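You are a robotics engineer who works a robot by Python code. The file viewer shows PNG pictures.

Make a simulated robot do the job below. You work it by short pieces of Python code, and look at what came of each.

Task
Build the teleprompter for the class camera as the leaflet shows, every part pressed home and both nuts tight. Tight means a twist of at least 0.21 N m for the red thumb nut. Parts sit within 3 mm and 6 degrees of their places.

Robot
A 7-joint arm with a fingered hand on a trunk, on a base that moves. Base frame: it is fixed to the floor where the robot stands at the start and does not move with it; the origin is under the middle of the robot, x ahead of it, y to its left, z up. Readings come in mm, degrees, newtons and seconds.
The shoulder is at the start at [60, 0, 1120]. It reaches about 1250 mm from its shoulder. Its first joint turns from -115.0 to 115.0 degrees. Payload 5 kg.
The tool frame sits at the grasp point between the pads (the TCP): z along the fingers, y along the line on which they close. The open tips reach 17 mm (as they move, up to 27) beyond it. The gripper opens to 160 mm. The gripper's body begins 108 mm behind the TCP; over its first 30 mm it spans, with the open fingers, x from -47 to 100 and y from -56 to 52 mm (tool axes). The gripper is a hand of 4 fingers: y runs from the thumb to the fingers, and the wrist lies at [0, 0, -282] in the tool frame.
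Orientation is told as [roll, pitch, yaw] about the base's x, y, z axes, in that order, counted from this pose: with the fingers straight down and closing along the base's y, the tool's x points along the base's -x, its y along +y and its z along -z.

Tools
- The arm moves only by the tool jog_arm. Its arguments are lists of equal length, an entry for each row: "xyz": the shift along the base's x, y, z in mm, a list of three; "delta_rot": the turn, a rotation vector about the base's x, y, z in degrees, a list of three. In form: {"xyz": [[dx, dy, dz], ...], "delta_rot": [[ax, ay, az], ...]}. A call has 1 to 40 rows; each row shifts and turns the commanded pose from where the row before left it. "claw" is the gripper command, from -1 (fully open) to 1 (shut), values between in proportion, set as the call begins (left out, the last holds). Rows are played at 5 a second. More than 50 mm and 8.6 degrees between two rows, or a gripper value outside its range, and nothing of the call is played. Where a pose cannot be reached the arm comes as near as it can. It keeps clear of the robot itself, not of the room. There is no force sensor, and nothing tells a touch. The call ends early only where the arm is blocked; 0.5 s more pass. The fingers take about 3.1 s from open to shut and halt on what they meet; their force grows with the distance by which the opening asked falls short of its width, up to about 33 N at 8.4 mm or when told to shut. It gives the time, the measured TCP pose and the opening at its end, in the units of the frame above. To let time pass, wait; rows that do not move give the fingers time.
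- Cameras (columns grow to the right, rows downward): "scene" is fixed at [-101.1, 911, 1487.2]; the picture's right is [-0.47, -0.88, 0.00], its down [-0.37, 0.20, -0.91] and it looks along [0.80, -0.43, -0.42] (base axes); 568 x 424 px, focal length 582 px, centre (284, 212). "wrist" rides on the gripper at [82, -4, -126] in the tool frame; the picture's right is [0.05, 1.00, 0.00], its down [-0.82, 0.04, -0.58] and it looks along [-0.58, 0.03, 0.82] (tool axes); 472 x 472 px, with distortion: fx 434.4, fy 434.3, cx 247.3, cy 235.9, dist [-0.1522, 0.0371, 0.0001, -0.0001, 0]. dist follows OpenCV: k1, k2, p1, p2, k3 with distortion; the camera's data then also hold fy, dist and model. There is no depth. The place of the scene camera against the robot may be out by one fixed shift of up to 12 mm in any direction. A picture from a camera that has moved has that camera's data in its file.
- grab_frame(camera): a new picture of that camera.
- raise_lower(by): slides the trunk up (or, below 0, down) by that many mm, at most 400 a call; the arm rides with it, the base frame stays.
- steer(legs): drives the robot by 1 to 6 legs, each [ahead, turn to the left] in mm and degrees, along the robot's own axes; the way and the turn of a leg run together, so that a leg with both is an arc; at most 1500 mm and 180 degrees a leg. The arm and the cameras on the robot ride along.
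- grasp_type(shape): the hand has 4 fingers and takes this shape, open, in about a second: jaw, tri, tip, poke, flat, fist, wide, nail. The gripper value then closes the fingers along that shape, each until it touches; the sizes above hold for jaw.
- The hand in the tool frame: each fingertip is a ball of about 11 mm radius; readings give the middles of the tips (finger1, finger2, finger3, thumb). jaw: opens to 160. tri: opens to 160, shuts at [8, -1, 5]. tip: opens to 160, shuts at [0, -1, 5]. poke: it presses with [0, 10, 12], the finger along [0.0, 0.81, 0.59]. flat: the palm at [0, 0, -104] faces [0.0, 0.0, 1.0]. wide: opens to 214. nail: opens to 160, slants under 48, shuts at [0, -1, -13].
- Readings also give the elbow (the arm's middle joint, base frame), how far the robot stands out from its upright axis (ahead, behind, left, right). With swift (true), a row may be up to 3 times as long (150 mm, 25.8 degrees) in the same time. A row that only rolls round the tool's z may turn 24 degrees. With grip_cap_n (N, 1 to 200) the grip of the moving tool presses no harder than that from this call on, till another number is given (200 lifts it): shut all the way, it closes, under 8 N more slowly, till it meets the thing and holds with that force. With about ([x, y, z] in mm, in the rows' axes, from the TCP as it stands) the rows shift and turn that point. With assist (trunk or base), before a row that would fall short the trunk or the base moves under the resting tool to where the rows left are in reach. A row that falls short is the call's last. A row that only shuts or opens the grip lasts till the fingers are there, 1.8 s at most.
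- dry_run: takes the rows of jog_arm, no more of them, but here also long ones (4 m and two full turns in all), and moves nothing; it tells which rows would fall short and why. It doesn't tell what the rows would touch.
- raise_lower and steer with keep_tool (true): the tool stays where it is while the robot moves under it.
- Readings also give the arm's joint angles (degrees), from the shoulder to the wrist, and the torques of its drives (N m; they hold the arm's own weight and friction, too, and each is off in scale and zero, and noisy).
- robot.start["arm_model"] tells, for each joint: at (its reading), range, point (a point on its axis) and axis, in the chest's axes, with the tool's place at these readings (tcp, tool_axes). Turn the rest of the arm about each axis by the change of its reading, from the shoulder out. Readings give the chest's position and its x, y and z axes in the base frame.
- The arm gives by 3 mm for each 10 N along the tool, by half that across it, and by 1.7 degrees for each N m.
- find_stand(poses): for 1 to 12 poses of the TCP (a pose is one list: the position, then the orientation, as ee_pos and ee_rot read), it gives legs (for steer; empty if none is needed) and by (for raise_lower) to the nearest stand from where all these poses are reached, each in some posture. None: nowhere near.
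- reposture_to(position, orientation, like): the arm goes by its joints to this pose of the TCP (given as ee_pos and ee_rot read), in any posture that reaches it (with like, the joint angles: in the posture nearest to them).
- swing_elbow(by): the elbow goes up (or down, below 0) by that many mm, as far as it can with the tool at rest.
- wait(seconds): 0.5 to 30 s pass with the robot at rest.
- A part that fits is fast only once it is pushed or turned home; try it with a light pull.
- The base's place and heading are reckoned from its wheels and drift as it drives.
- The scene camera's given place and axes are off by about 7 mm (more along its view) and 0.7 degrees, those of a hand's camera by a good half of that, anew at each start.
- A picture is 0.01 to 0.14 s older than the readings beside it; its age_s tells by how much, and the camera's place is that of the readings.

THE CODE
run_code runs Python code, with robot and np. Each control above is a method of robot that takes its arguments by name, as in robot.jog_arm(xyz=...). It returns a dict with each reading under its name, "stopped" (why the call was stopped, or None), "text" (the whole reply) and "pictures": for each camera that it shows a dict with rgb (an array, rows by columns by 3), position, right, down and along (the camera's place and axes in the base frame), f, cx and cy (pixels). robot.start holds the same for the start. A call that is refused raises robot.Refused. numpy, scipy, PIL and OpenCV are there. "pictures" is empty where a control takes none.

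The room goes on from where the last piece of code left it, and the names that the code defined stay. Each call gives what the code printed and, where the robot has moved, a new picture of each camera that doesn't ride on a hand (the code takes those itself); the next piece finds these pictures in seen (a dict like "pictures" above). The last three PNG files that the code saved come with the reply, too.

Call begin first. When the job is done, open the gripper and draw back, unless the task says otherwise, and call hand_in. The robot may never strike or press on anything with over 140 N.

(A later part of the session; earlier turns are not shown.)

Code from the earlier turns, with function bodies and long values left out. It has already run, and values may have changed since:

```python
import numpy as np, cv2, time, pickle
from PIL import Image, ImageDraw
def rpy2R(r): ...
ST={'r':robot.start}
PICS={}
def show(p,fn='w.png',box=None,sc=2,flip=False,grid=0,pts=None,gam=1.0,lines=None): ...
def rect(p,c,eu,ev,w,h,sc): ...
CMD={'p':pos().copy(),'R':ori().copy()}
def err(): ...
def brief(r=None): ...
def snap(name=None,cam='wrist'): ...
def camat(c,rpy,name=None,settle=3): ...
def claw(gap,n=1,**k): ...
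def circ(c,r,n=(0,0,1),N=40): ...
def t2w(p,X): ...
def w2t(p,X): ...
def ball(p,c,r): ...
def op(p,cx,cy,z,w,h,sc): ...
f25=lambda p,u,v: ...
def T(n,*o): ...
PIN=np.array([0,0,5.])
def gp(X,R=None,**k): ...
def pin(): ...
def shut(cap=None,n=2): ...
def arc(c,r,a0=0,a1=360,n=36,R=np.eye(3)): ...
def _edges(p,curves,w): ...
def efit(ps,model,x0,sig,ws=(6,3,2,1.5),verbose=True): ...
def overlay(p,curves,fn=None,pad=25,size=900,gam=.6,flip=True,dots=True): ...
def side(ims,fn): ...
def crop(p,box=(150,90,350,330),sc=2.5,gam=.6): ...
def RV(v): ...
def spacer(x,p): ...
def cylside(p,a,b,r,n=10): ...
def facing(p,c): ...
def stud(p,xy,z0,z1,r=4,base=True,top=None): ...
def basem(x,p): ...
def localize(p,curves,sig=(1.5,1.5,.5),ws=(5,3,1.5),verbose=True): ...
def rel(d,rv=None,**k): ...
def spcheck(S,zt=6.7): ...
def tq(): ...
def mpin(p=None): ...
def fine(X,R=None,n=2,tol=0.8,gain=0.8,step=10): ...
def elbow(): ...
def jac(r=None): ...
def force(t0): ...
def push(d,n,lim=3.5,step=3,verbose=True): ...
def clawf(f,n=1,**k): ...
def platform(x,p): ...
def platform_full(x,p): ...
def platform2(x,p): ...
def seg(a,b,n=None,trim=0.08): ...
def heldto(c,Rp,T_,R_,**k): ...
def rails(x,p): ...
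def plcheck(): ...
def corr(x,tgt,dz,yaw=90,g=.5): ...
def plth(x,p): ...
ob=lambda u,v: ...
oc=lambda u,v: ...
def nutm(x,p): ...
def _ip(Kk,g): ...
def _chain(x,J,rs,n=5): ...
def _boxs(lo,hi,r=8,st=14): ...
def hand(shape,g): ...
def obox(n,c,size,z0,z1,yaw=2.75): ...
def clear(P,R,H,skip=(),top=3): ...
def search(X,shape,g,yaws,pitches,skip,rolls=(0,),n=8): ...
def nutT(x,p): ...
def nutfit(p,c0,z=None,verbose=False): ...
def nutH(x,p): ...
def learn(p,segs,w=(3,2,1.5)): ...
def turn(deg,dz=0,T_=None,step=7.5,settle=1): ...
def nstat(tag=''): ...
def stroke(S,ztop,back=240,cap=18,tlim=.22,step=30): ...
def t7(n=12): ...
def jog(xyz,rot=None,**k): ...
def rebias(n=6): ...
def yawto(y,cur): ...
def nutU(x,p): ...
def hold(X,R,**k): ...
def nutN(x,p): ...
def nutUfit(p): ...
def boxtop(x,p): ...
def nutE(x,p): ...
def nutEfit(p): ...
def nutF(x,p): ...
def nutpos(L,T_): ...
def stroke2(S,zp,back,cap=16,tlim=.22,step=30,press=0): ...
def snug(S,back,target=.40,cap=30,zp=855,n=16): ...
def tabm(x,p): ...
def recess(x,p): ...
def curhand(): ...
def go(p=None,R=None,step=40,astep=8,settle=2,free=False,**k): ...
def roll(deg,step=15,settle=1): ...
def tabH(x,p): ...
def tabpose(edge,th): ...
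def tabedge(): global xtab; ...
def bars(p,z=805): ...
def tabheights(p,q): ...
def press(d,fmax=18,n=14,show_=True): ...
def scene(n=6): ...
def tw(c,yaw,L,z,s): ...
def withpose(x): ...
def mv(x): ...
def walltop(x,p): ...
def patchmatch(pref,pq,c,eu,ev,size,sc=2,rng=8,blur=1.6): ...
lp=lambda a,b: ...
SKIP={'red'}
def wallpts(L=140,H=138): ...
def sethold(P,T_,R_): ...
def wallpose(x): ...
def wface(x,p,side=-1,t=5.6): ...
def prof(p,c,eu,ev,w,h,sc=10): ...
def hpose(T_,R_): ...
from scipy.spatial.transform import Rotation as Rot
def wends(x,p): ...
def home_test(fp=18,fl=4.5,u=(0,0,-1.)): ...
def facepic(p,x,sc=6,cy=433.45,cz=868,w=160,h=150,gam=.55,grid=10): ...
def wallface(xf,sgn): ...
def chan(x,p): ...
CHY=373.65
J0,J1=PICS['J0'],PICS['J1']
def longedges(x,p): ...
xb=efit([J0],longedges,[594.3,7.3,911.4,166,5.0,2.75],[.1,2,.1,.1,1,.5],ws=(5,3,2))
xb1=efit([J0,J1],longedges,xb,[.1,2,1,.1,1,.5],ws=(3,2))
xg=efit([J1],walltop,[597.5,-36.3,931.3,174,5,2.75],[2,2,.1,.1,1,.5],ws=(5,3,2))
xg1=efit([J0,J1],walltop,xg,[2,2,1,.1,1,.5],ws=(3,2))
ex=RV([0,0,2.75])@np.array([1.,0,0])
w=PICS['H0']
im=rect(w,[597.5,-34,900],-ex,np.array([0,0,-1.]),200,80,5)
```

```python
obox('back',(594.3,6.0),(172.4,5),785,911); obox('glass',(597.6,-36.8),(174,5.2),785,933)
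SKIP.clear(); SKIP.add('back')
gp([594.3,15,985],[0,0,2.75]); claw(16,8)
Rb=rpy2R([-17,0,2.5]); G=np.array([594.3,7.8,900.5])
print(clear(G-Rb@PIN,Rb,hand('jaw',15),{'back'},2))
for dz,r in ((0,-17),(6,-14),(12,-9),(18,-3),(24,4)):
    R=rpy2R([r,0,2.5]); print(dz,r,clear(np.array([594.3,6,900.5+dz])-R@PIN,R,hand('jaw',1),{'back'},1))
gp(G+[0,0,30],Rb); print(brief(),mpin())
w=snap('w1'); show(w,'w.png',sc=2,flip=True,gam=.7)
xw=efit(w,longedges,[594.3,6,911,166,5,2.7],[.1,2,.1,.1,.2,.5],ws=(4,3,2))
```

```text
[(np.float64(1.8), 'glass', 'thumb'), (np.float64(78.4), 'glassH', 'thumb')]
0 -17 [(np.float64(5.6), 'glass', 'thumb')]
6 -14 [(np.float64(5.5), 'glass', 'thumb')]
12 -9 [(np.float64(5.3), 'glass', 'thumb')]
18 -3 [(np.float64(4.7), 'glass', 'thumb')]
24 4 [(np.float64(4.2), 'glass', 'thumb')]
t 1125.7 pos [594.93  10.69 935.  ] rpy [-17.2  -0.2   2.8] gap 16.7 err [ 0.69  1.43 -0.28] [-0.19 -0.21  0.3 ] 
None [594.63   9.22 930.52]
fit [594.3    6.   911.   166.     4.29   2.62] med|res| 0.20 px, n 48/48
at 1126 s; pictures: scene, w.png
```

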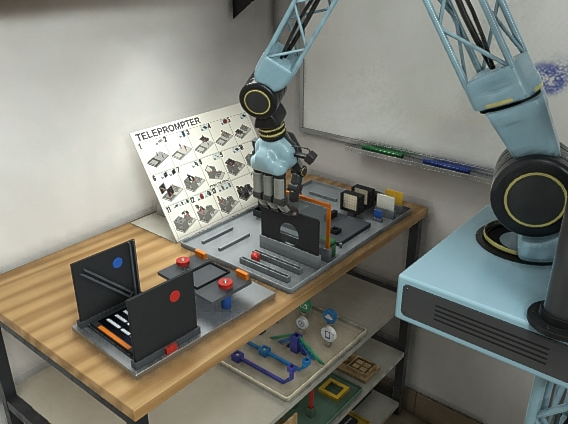

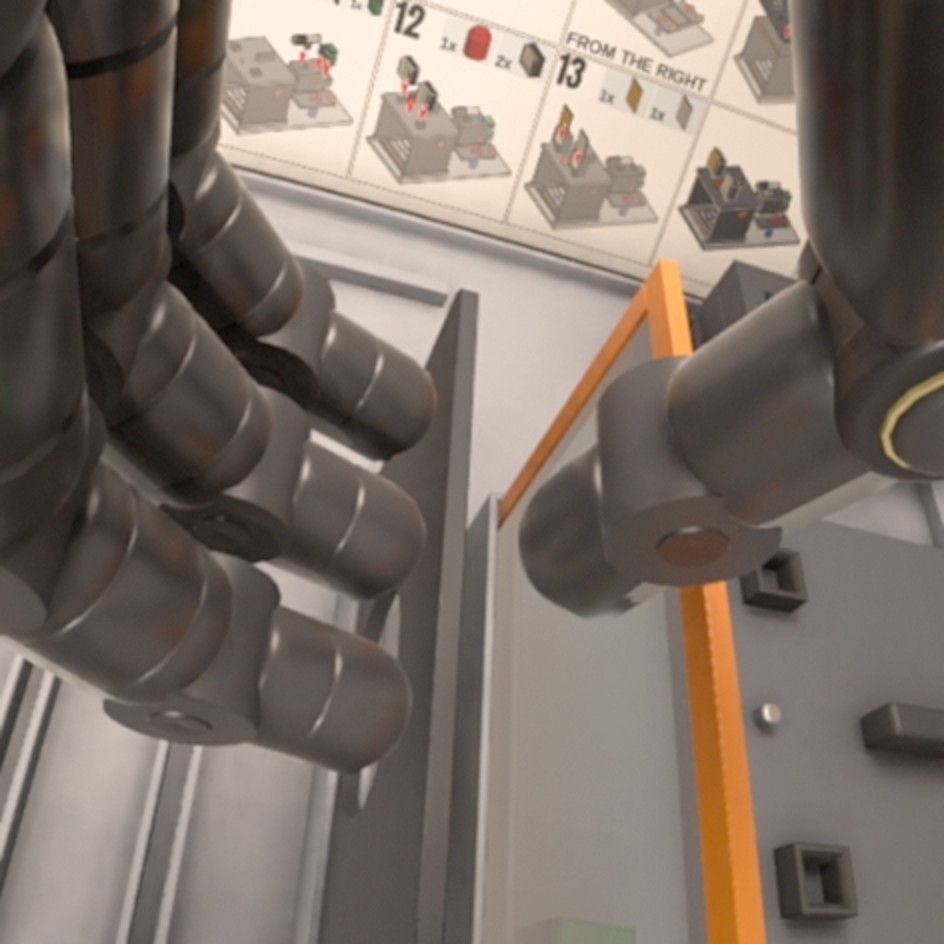

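```python
G=np.array([594.0,6.8,900.5]); t0=tq()
for dz in (20,13,8,4,0):
    gp(G+[0,0,dz],step=4,free=True); f=force(t0)[:3]; print(pin(),mpin(),f.round(1))
    if np.linalg.norm(f)>5: break
w=snap('w1'); show(w,'w.png',sc=2,flip=True,gam=.7)
s=scene(); show(s,'s.png',box=(220,150,370,300),sc=6,gam=.7)
```

```text
[594.    6.8 920.5] [594.15   8.05 920.51] [-0.  -0.8  0.3]
[594.    6.8 913.5] [594.81   8.93 914.51] [ 1.2 -1.5 -0.5]
[594.    6.8 908.5] [594.61   7.61 909.33] [ 1.1 -1.2 -1.7]
[594.    6.8 904.5] [594.29   8.78 905.47] [ 0.9 -1.5 -1.1]
[594.    6.8 900.5] [594.11   7.67 900.22] [ 1.  -0.8 -0.2]
at 1130 s; pictures: scene, w.png, s.png
```

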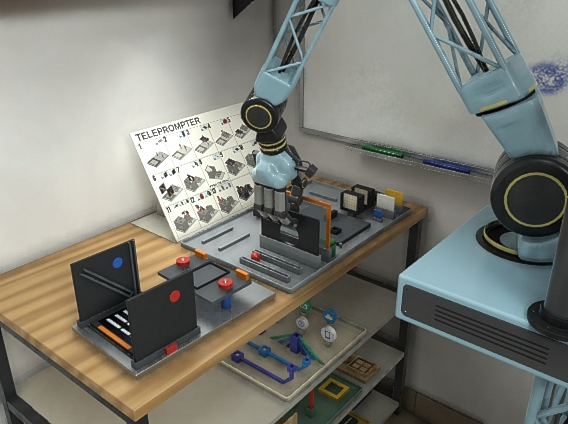

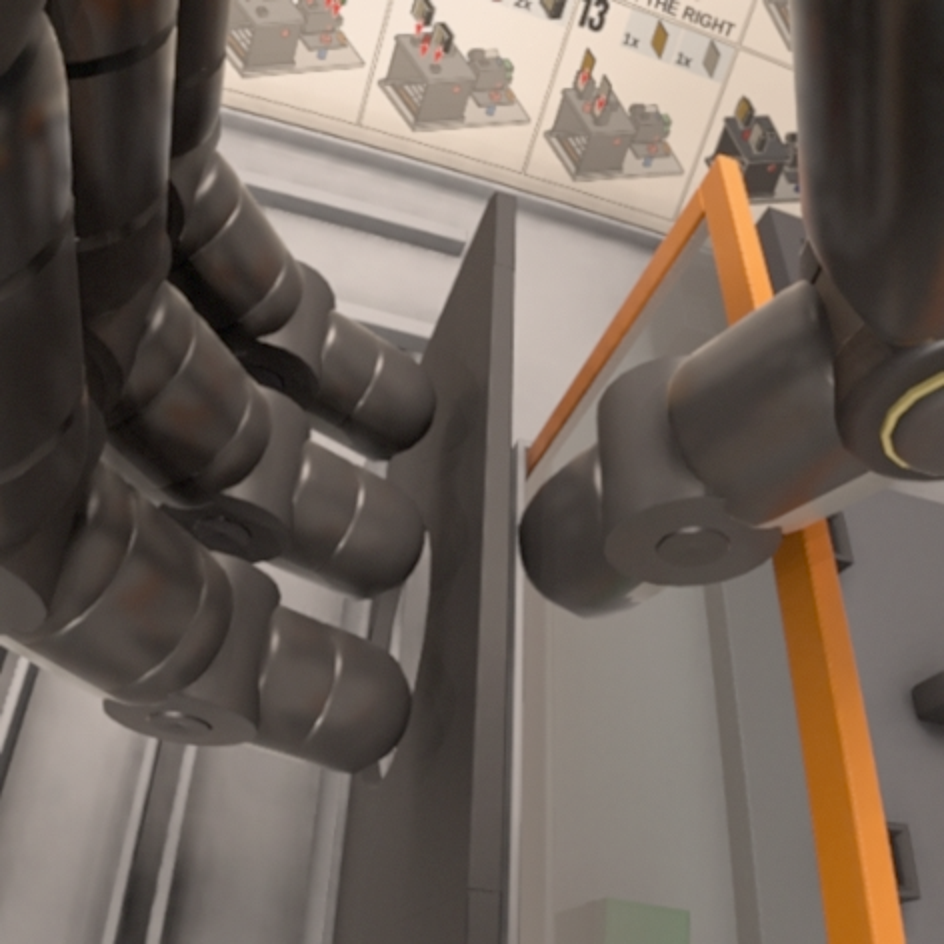

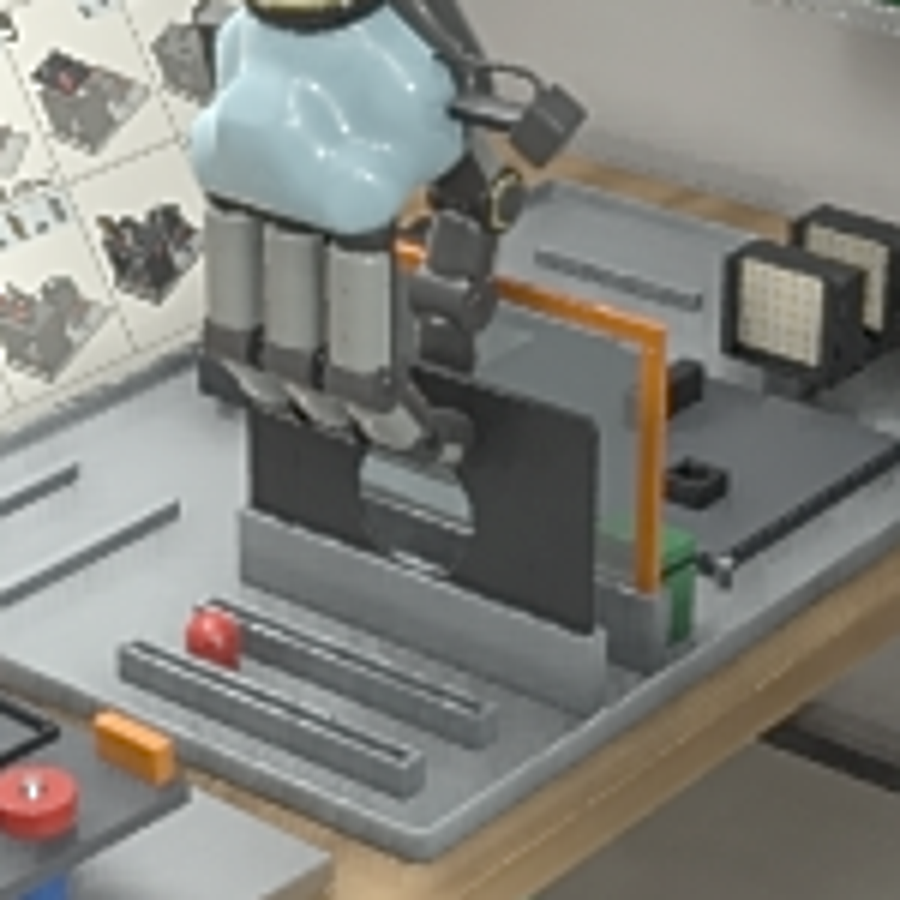

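```python
gp([594,5.6,900.5],free=True,settle=1); t0=tq()
shut(14,3); print(brief(), force(t0).round(2), ST['r']['fingertips'])
w2=snap('w2'); t0=tq(); ims=[crop(w2,(160,20,320,400),2.2)]
for dz,r in ((6,-14),(12,-9),(18,-3),(24,4)):
    gp([594,5.4,900.5+dz],[r,0,2.5],free=True,step=4,astep=3,settle=1); print(mpin(),force(t0).round(2),ST['r']['finger_gap']); ims.append(crop(snap('w3'),(160,20,320,400),2.2))
side(ims,'w.png')
s=scene(); show(s,'s.png',box=(220,150,370,300),sc=6,gam=.7)
```

```text
t 1133.1 pos [595.05   8.32 905.4 ] rpy [-16.9  -0.2   3. ] gap 4.3 err [1.11 1.26 0.12] [ 0.11 -0.19  0.5 ] 
None [ 0.26  1.91 -0.54 -0.01  0.07  0.03] [[29.2, 11.1, 6.4], [0.1, 11.3, 5.7], [-30.2, 10.7, 5.5], [-0.2, -14.7, 2.4]]
[594.24   7.05 906.04] [ 0.34 -1.73 -1.99 -0.02 -0.03 -0.06] 4.2
[594.35   7.2  912.9 ] [-1.1  -2.53  0.06  0.01 -0.08 -0.03] 3.8
[594.68   6.52 918.92] [-2.03 -3.87 -0.18 -0.07 -0.06 -0.04] 3.1
[594.9    6.92 924.86] [-2.92 -4.97  2.46 -0.03 -0.01 -0.08] 3.5
at 1138 s; pictures: scene, w.png, s.png
```

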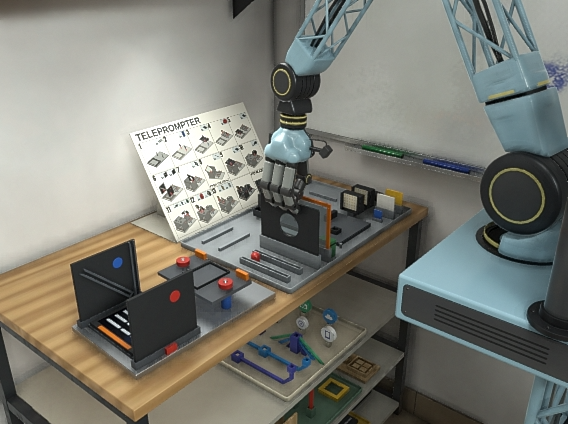

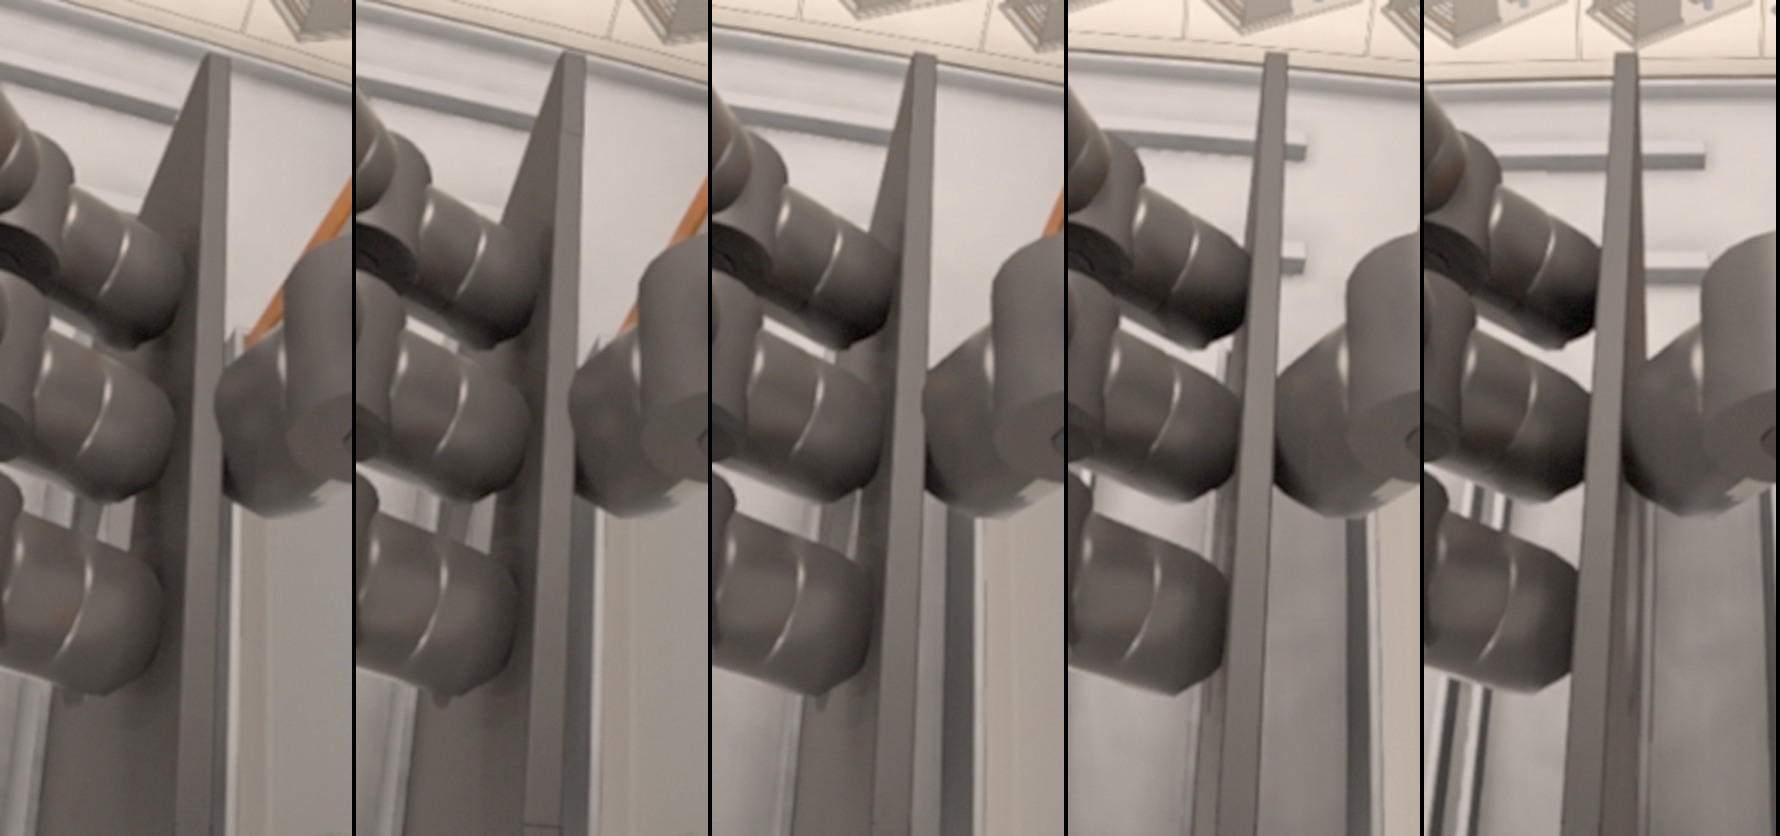

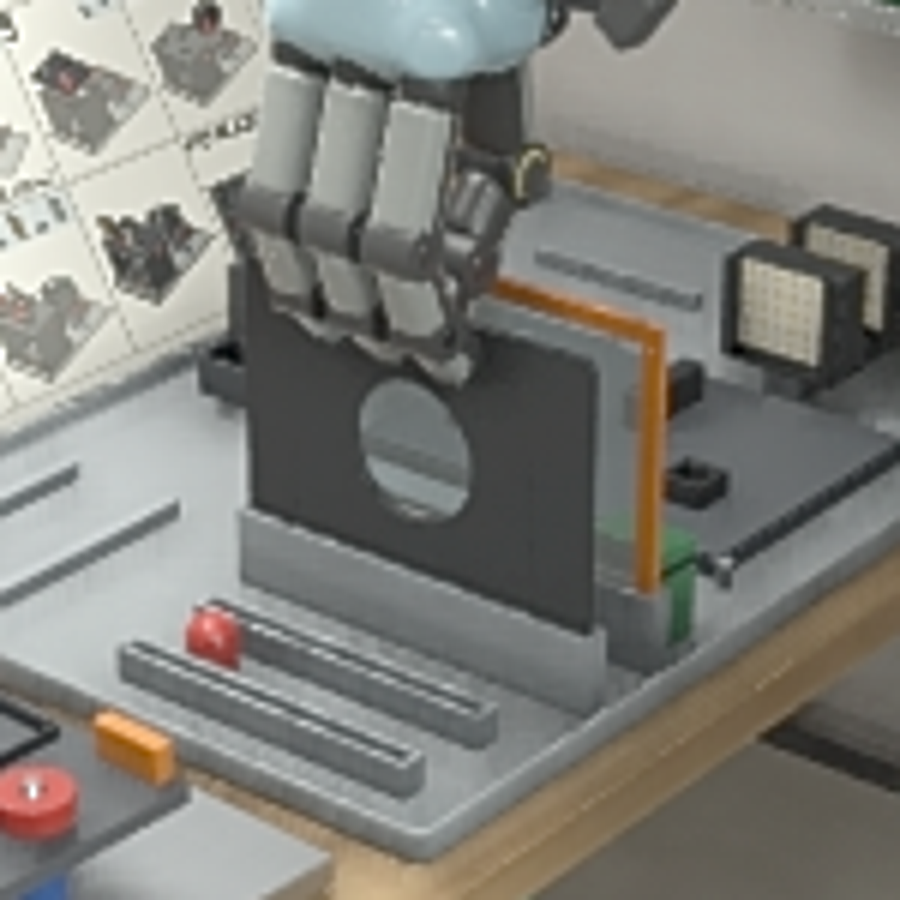

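```python
shut(25,2); w2=snap('w2'); print(brief())
xw=efit(w2,longedges,[594.3,6,935,166,5,2.7],[.1,2,.1,.1,.2,.5],ws=(4,3,2))
for i in range(3): rel([0,0,6],step=6,settle=1,free=True)
rel([0,10,50],step=15,free=True)
w=snap('w3'); side([crop(w2,(160,20,320,400),2.5), crop(w,(160,20,320,400),2.5)],'w.png')
s=scene(8); show(s,'s.png',box=(230,140,350,260),sc=8,gam=.7); print(mpin())
```

```text
t 1138.6 pos [594.76   6.3  929.5 ] rpy [ 4.1 -0.1  2.9] gap 4.3 err [0.75 1.25 0.01] [ 0.1 -0.1  0.4] 
None
fit [594.3    6.14 935.   166.     4.45   2.54] med|res| 0.13 px, n 47/48
[595.06  17.47 992.96]
at 1142 s; pictures: scene, w.png, s.png
```

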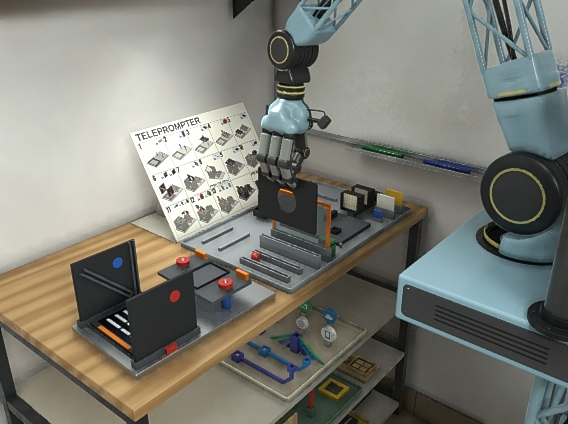

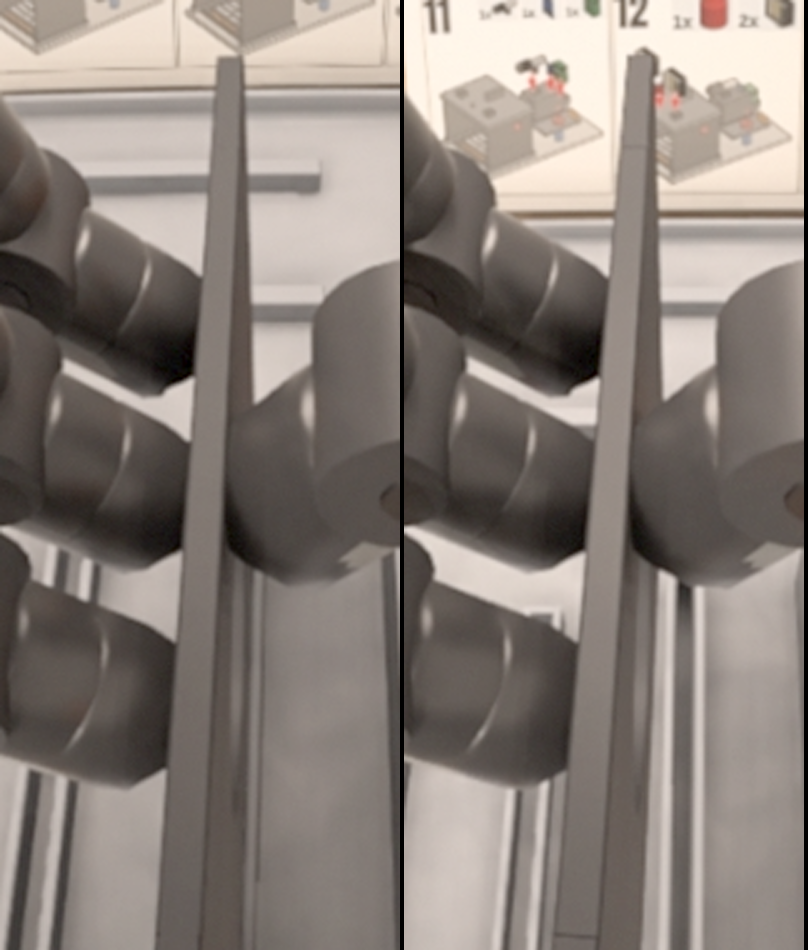

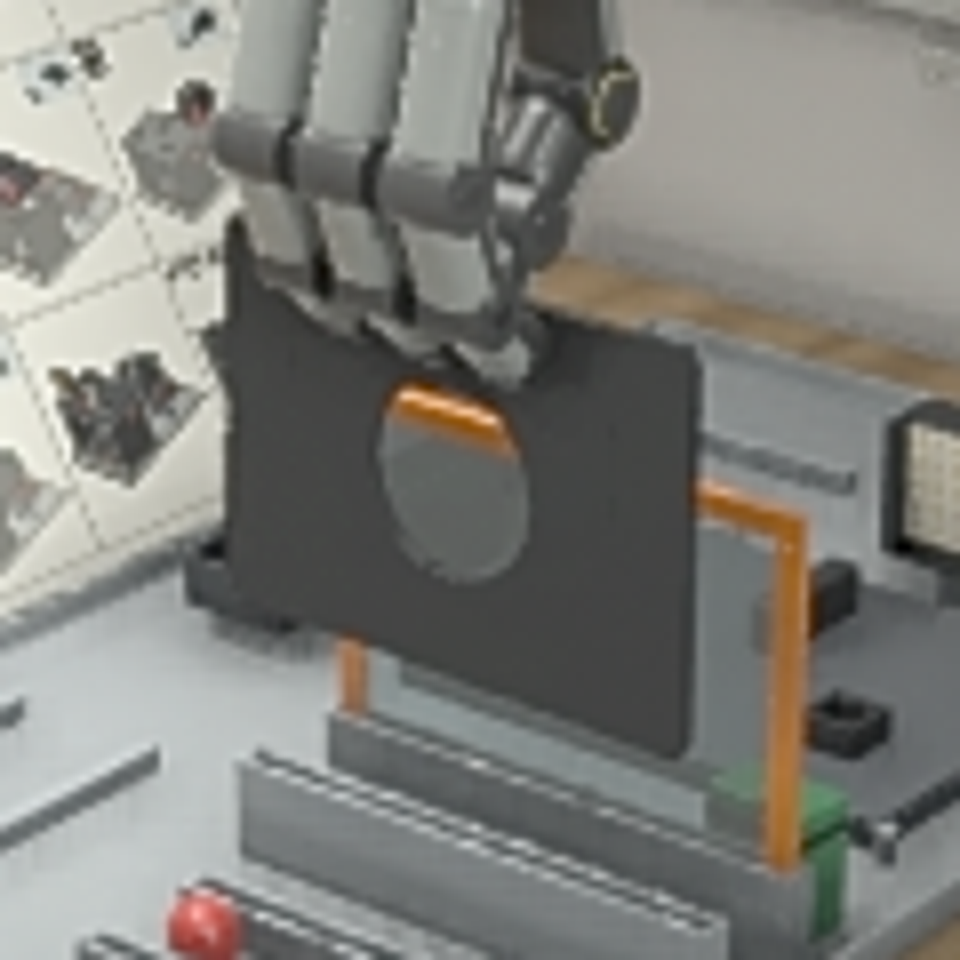

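```python
print(ST['r']['fingertips'],ST['r']['finger_gap'])
Rw=w2['Rt'].T@RV([0,0,2.6]); Tw=np.ravel(w2t(w2,np.array([594.3,6.1,935.]))); print(Tw)
sethold(wallpts(172,125),Tw,Rw); obox('backH',(594.3,6),(182,12),785,818.5)
rel([0,15,70])
heldto([608.35,250,1075],RV([0,0,0]),Tw,Rw,settle=0)
heldto([608.35,CHY,1075],RV([0,0,0]),Tw,Rw,settle=3)
print(hpose(Tw,Rw))
s=scene(8); w=snap('w5'); show(w,'w.png',sc=2,flip=True,gam=.6)
def plate(x,p,L=172.4,t=4.8):
    c,R=wallpose(x); H=x[6]; W=lambda a,b,h:c+R@np.array([a*L/2,b*t/2,-h*H])
    if p['cam']=='scene':
        return [seg(W(-.95,1,1),W(.95,1,1),24),seg(W(-1,-1,0.06),W(-1,-1,.94),20),seg(W(1,1,0.06),W(1,1,.94),20),seg(W(-.95,-1,0),W(-.5,-1,0),10)]
    return [seg(W(-.8,1,0),W(.9,1,0),24),seg(W(-.8,-1,1),W(.2,-1,1),16),seg(W(1,-1,.1),W(1,-1,.7),12)]
x0=np.r_[np.ravel(t2w(w,Tw)),0,0,0,125]
overlay(s,plate(x0,s),'s.png',size=900,pad=45)
overlay(w,plate(x0,w),'w2.png',size=1100)
```

```text
[[30.3, 10.7, 6.3], [0.0, 10.1, 6.3], [-29.9, 9.0, 4.8], [-0.3, -11.8, 3.3]] 3.7
[ 0.48 -0.21 -5.23]
(array([ 608.65,  377.24, 1074.4 ]), array([-0.22, -0.43,  0.11]))
at 1146 s; pictures: scene, w.png, s.png, w2.png
```

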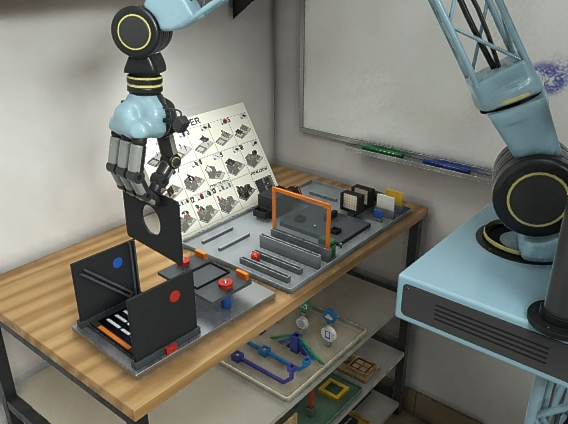

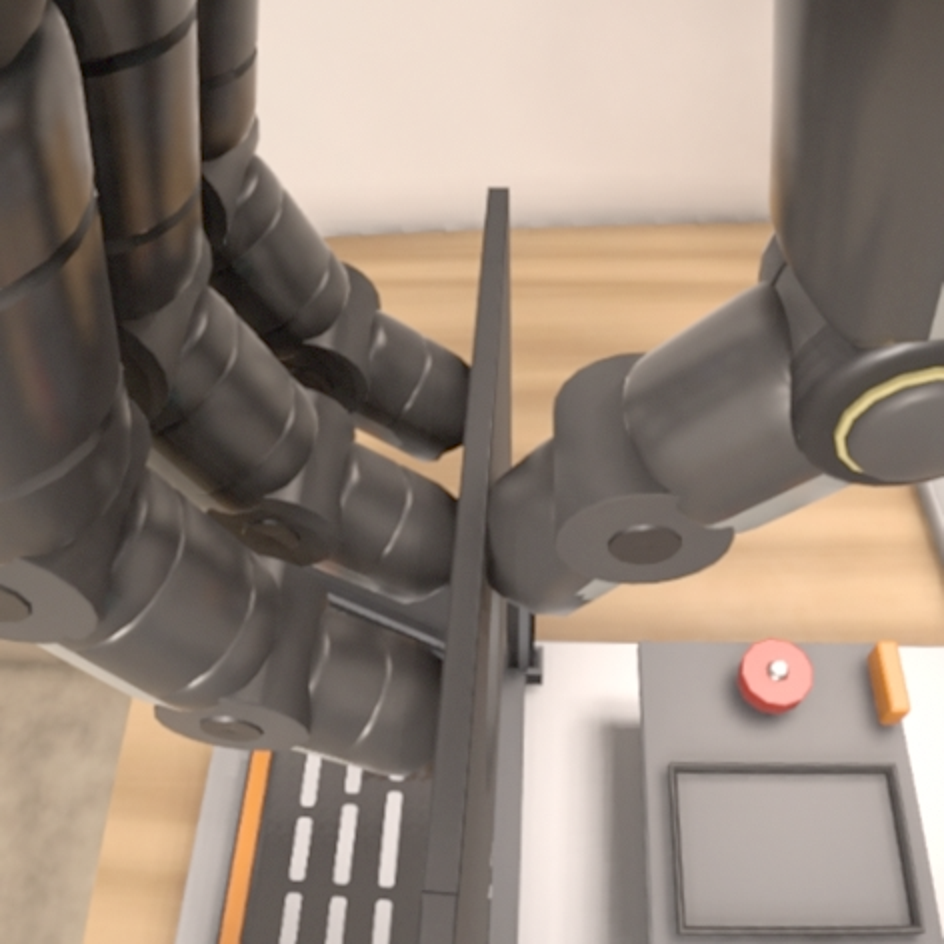

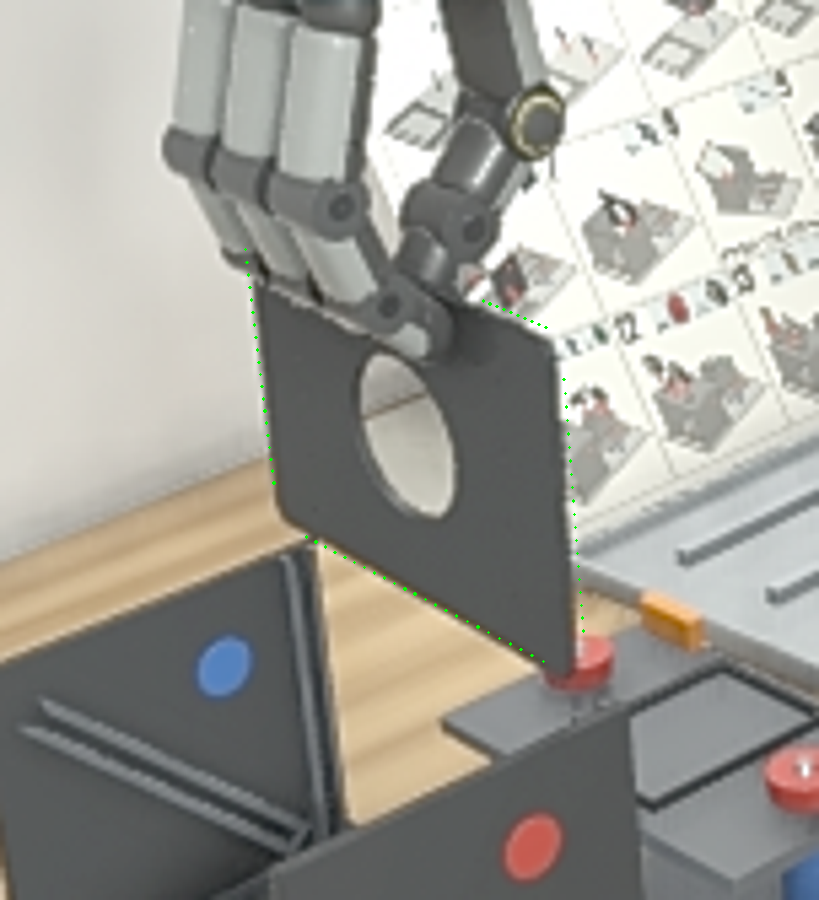

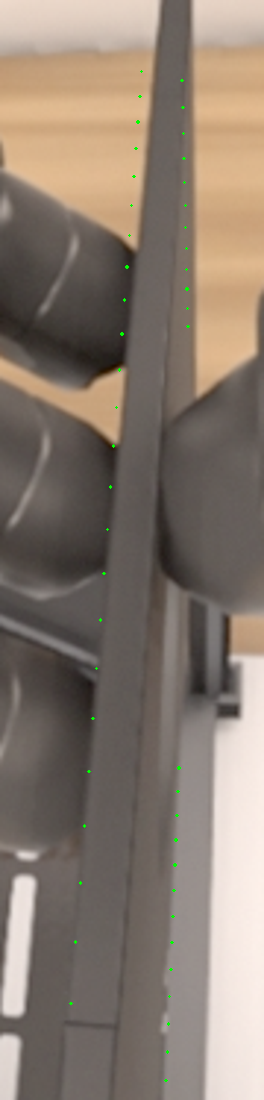

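```python
def plate(x,p,L=172.4,t=4.8):
    c,R=wallpose(x); H=x[6]; W=lambda a,b,h:c+R@np.array([a*L/2,b*t/2,-h*H])
    if p['cam']=='scene':
        return [seg(W(-.95,1,1),W(.95,1,1),24),seg(W(-1,-1,0.06),W(-1,-1,.94),20),seg(W(1,1,0.06),W(1,1,.94),20),seg(W(-.95,-1,0),W(-.5,-1,0),10)]
    return [seg(W(-.8,1,0),W(.95,1,0),30),seg(W(-.8,-1,0),W(-.2,-1,0),16),seg(W(-.8,-1,1),W(.2,-1,1),16),seg(W(1,-1,.1),W(1,-1,.7),12),seg(W(.965,-1,0),W(.965,1,0),4,.25)]
def fitplate(s,w,x0): return efit([s,w],plate,x0,[2,2,2,2,1.5,1.5,2],ws=(4,3,2,1.5))
x0=np.r_[np.ravel(t2w(w,Tw)),-2,0,0,124]
xp=fitplate(s,w,x0)
overlay(s,plate(xp,s),'s.png',size=900,pad=45); overlay(w,plate(xp,w),'w2.png',size=1100)
def setheld(xp,w):
    global Tw,Rw
    c,R=wallpose(xp); Tw=np.ravel(w2t(w,c)); Rw=w['Rt'].T@R; print('held',Tw,Rot.from_matrix(Rw).as_euler('xyz',degrees=True))
setheld(xp,w)
jog([[0,0,0]]*8); s=scene(8); w=snap('w6'); xp=fitplate(s,w,xp); setheld(xp,w); print(ST['r']['fingertips'])
```

```text
fit [ 609.53  376.45 1073.33   -0.96    0.32   -1.38  124.95] med|res| 0.11 px, n 148/152
held [-0.12 -0.83 -4.62] [ 176.46    0.88 -178.49]
fit [ 609.45  376.15 1073.6    -0.9     0.38   -1.39  124.96] med|res| 0.12 px, n 148/152
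held [-0.04 -0.83 -4.68] [ 176.43    0.88 -178.48]
[[30.3, 10.7, 6.3], [0.0, 10.1, 6.3], [-29.9, 9.0, 4.8], [0.1, -13.6, 2.1]]
at 1147 s; pictures: scene, s.png, w2.png
```

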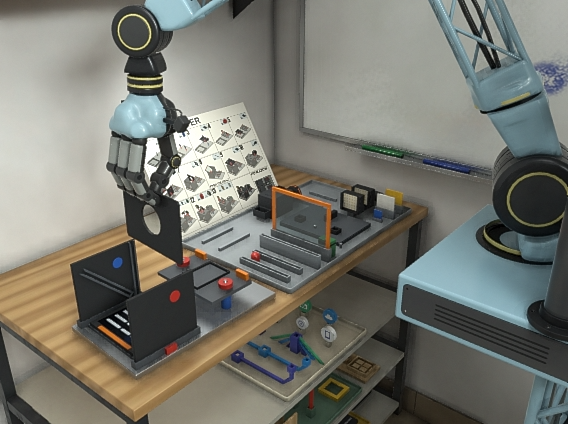

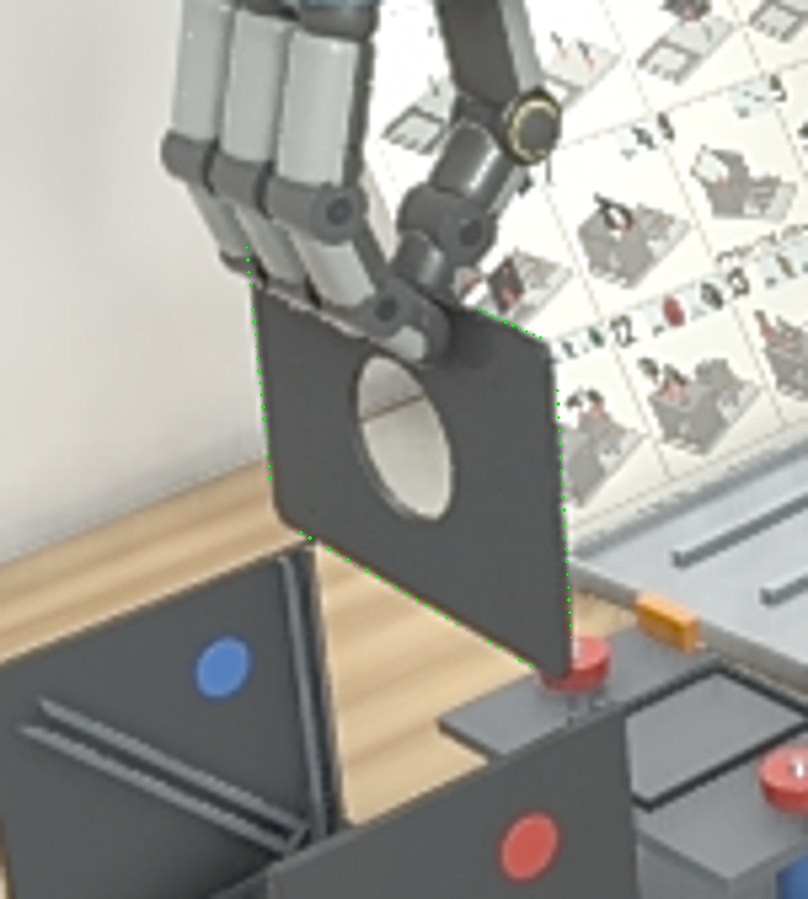

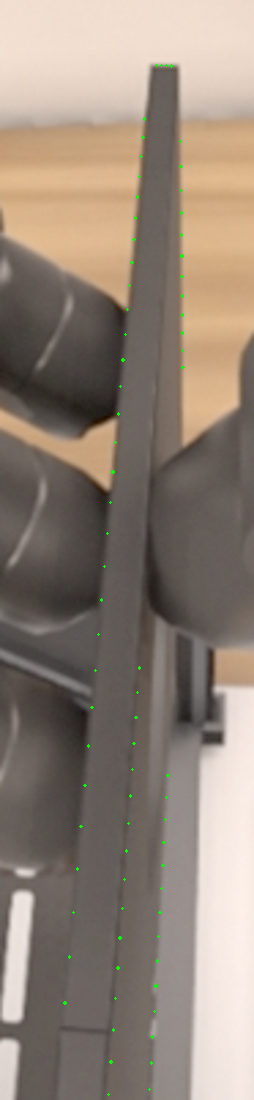

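```python
def servo(c,R,ct,Rt_,gain=1.0,**k):
    """held part measured at (c,R); move it by gain*(error) towards (ct,Rt_)"""
    rv=Rot.from_matrix(Rt_@R.T).as_rotvec(degrees=True)*gain; dp=(np.array(ct)-c)*gain
    o=CMD['p']+CMD['R']@Tw; Rn=RV(rv)@CMD['R']
    k.setdefault('free',True); k.setdefault('step',10); k.setdefault('astep',3)
    return go(o+dp-Rn@Tw,Rn,**k)
servo(*wallpose(xp),[608.35,CHY,1064],np.eye(3))
s=scene(8); w=snap('w6'); xp=fitplate(s,w,[608.35,CHY,1064,0,0,0,125]); print(hpose(Tw,Rw))
overlay(s,plate(xp,s),'s.png',size=900,pad=45); show(w,'w.png',box=(170,0,290,260),sc=4,flip=True,gam=.5)
```

```text
fit [ 607.69  373.5  1066.14   -0.15    0.03   -0.05  125.47] med|res| 0.17 px, n 148/152
(array([ 608.19,  373.16, 1065.12]), array([ 0.  ,  0.11, -0.07]))
at 1148 s; pictures: scene, s.png, w.png
```

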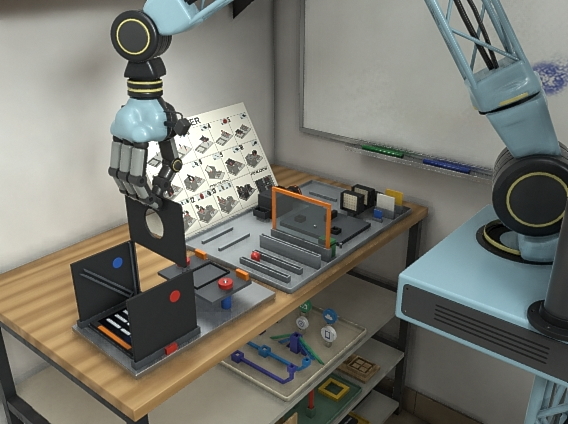

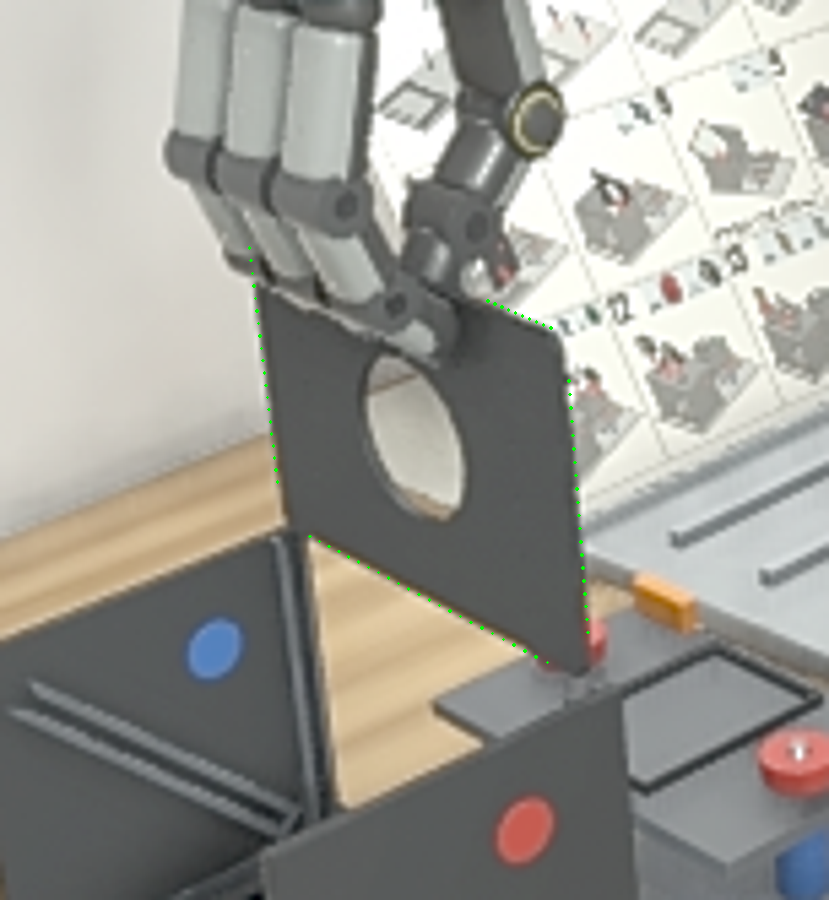

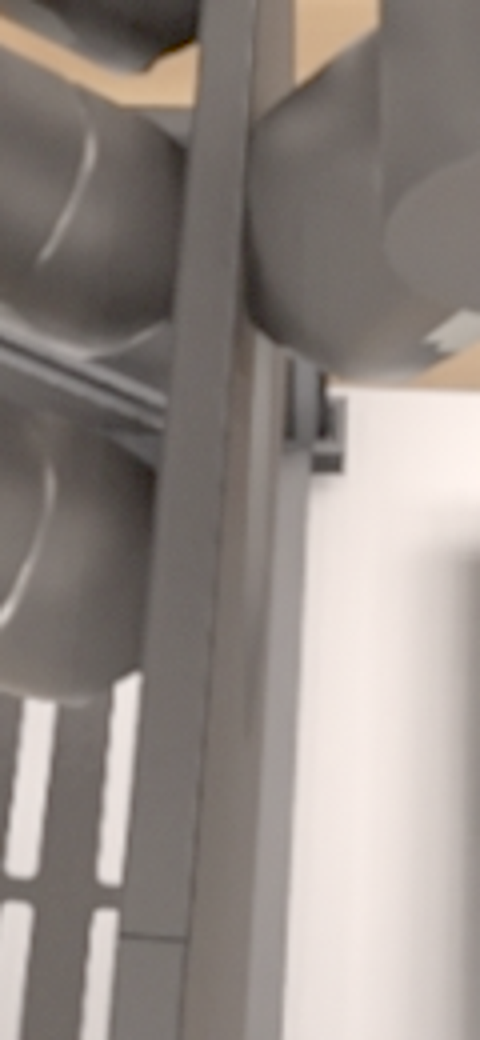

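```python
def slide(d,n,fmax=6,step=None,t0=None,pr=True):
    d=np.array(d,float); u=d/np.linalg.norm(d); t0=tq() if t0 is None else t0
    for i in range(n):
        rel(d,step=step or max(3,np.linalg.norm(d)/2),free=True,settle=1); f=force(t0)[:3]
        if pr: print(hpose(Tw,Rw)[0].round(1),f.round(1))
        if -f@u>fmax or np.linalg.norm(f)>fmax*1.6: return True
    return False
rel([.3,0,0],free=True,settle=0)
print(slide([0,0,-2.5],10))
s=scene(8); show(s,'s.png',box=(90,170,220,320),sc=7,gam=.7)
```

```text
[ 609.2  374.3 1061.8] [-0.2  0.1 -1.5]
[ 608.2  372.5 1060.6] [-0.2 -0.1 -0.3]
[ 608.4  374.  1058.5] [-0.2 -0.1 -1.2]
[ 608.8  373.7 1054.8] [-0.3  0.3 -0.1]
[ 608.   372.6 1052.3] [0.2 0.  0.1]
[ 608.7  372.2 1049.6] [-0.2 -0.2 -0.6]
[ 610.5  373.3 1048.3] [-0.3  0.3 -0.1]
[ 609.4  370.8 1045.4] [ 0.1  0.5 -1.3]
[ 608.4  371.8 1043.1] [ 0.1  0.4 -0.8]
[ 607.3  372.1 1040.8] [ 0.4  0.5 -0.7]
False
at 1155 s; pictures: scene, s.png
```

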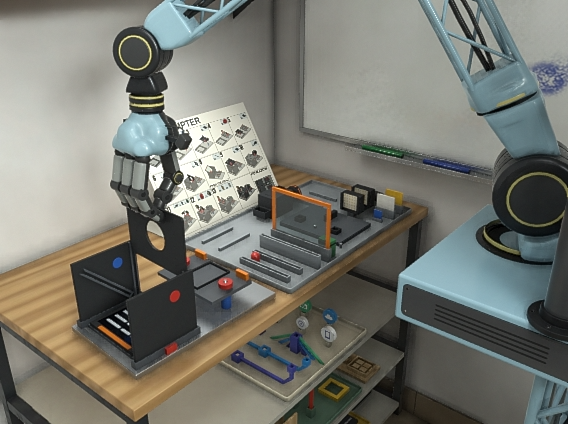

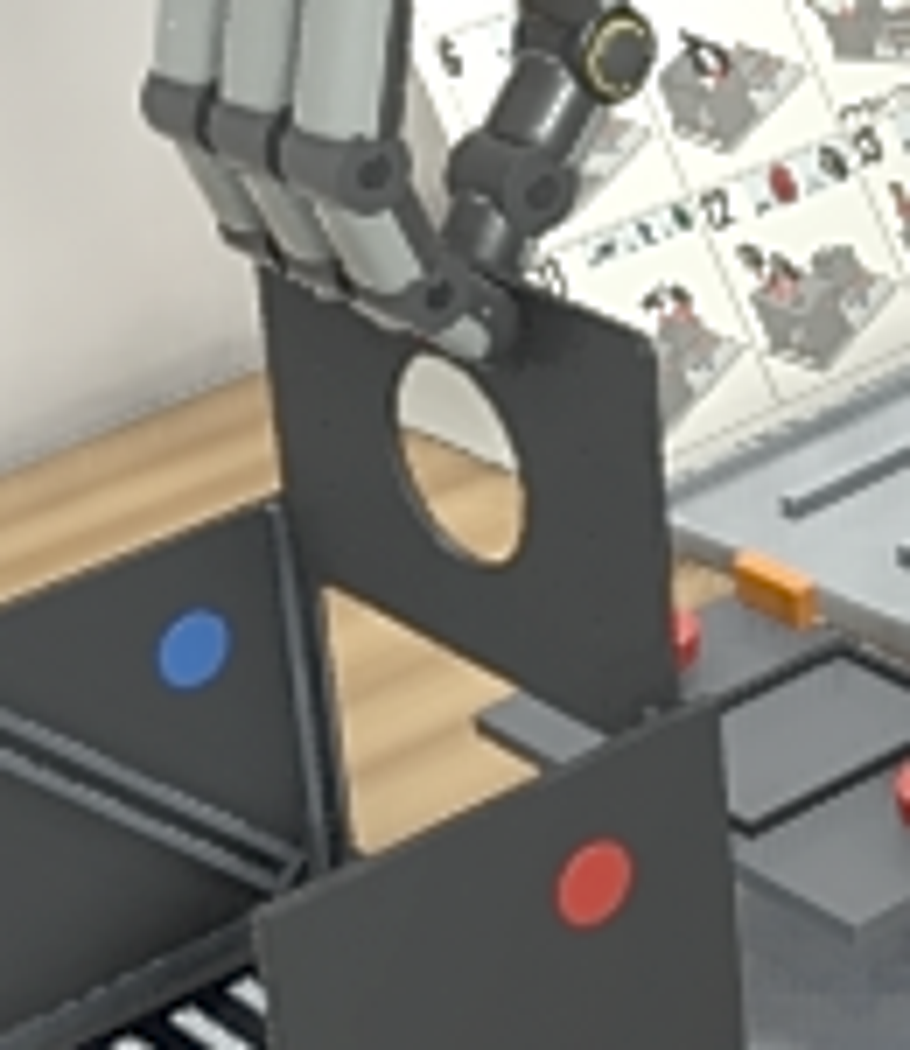

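```python
rel([0,1.2,0],free=True,settle=0)
print(slide([0,0.1,-10],10,fmax=7))
```

```text
[ 610.4  375.2 1030.2] [-0.2  0.3  0. ]
[ 608.9  374.4 1021. ] [ 0.3  0.2 -1.7]
[ 608.7  373.6 1009.7] [ 0.6  0.2 -1.1]
[607.6 375.6 999.2] [ 0.3  0.5 -1.9]
[608.4 374.9 989.8] [ 0.9  0.1 -1.2]
[610.  374.1 980. ] [ 0.7  0.1 -0.2]
[609.5 373.9 970.2] [0.5 0.6 0.2]
[608.2 373.7 959.7] [ 1.3  0.6 -0.7]
[609.7 374.4 950.3] [ 1.2  0.7 -1.2]
[608.9 374.6 939.2] [ 0.8  1.  -0.7]
False
at 1163 s; pictures: scene
```

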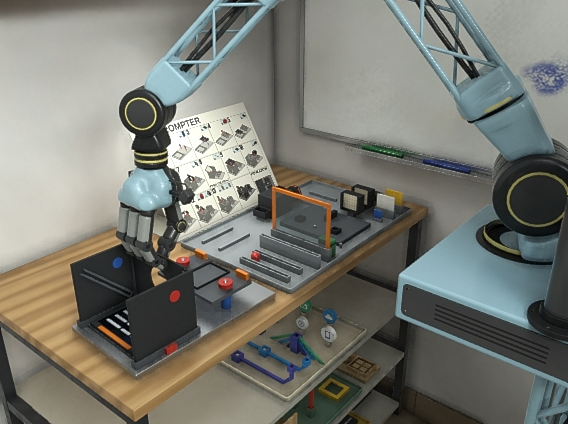

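```python
rel([-.6,-.6,-3],free=True,settle=1)
t0=home_test(18)
print(hpose(Tw,Rw),err())
w=snap('w7'); show(w,'w.png',sc=2,flip=True,gam=.6)
```

```text
[(925.4, 0.5), (925.2, -0.6), (925.0, 0.8), (924.7, 4.0), (924.4, 4.9), (924.6, 10.7), (924.6, 11.8), (924.4, 17.2), (924.5, 17.1), (922.9, 21.2)]
pull [(922.9, 17.5), (922.9, 16.3), (923.1, 9.3), (923.2, 6.6), (924.4, 2.6), (925.5, -0.3), (926.6, -0.1), (927.6, -0.2), (929.6, -0.9), (930.4, -1.5), (931.2, -1.1), (933.6, -2.3), (933.9, -1.4), (936.5, -0.3)]
(array([608.4 , 372.87, 946.22]), array([0.11, 0.01, 0.03])) (array([0.95, 0.69, 0.41]), array([ 0.04, -0.43,  0.31]))
at 1177 s; pictures: scene, w.png
```

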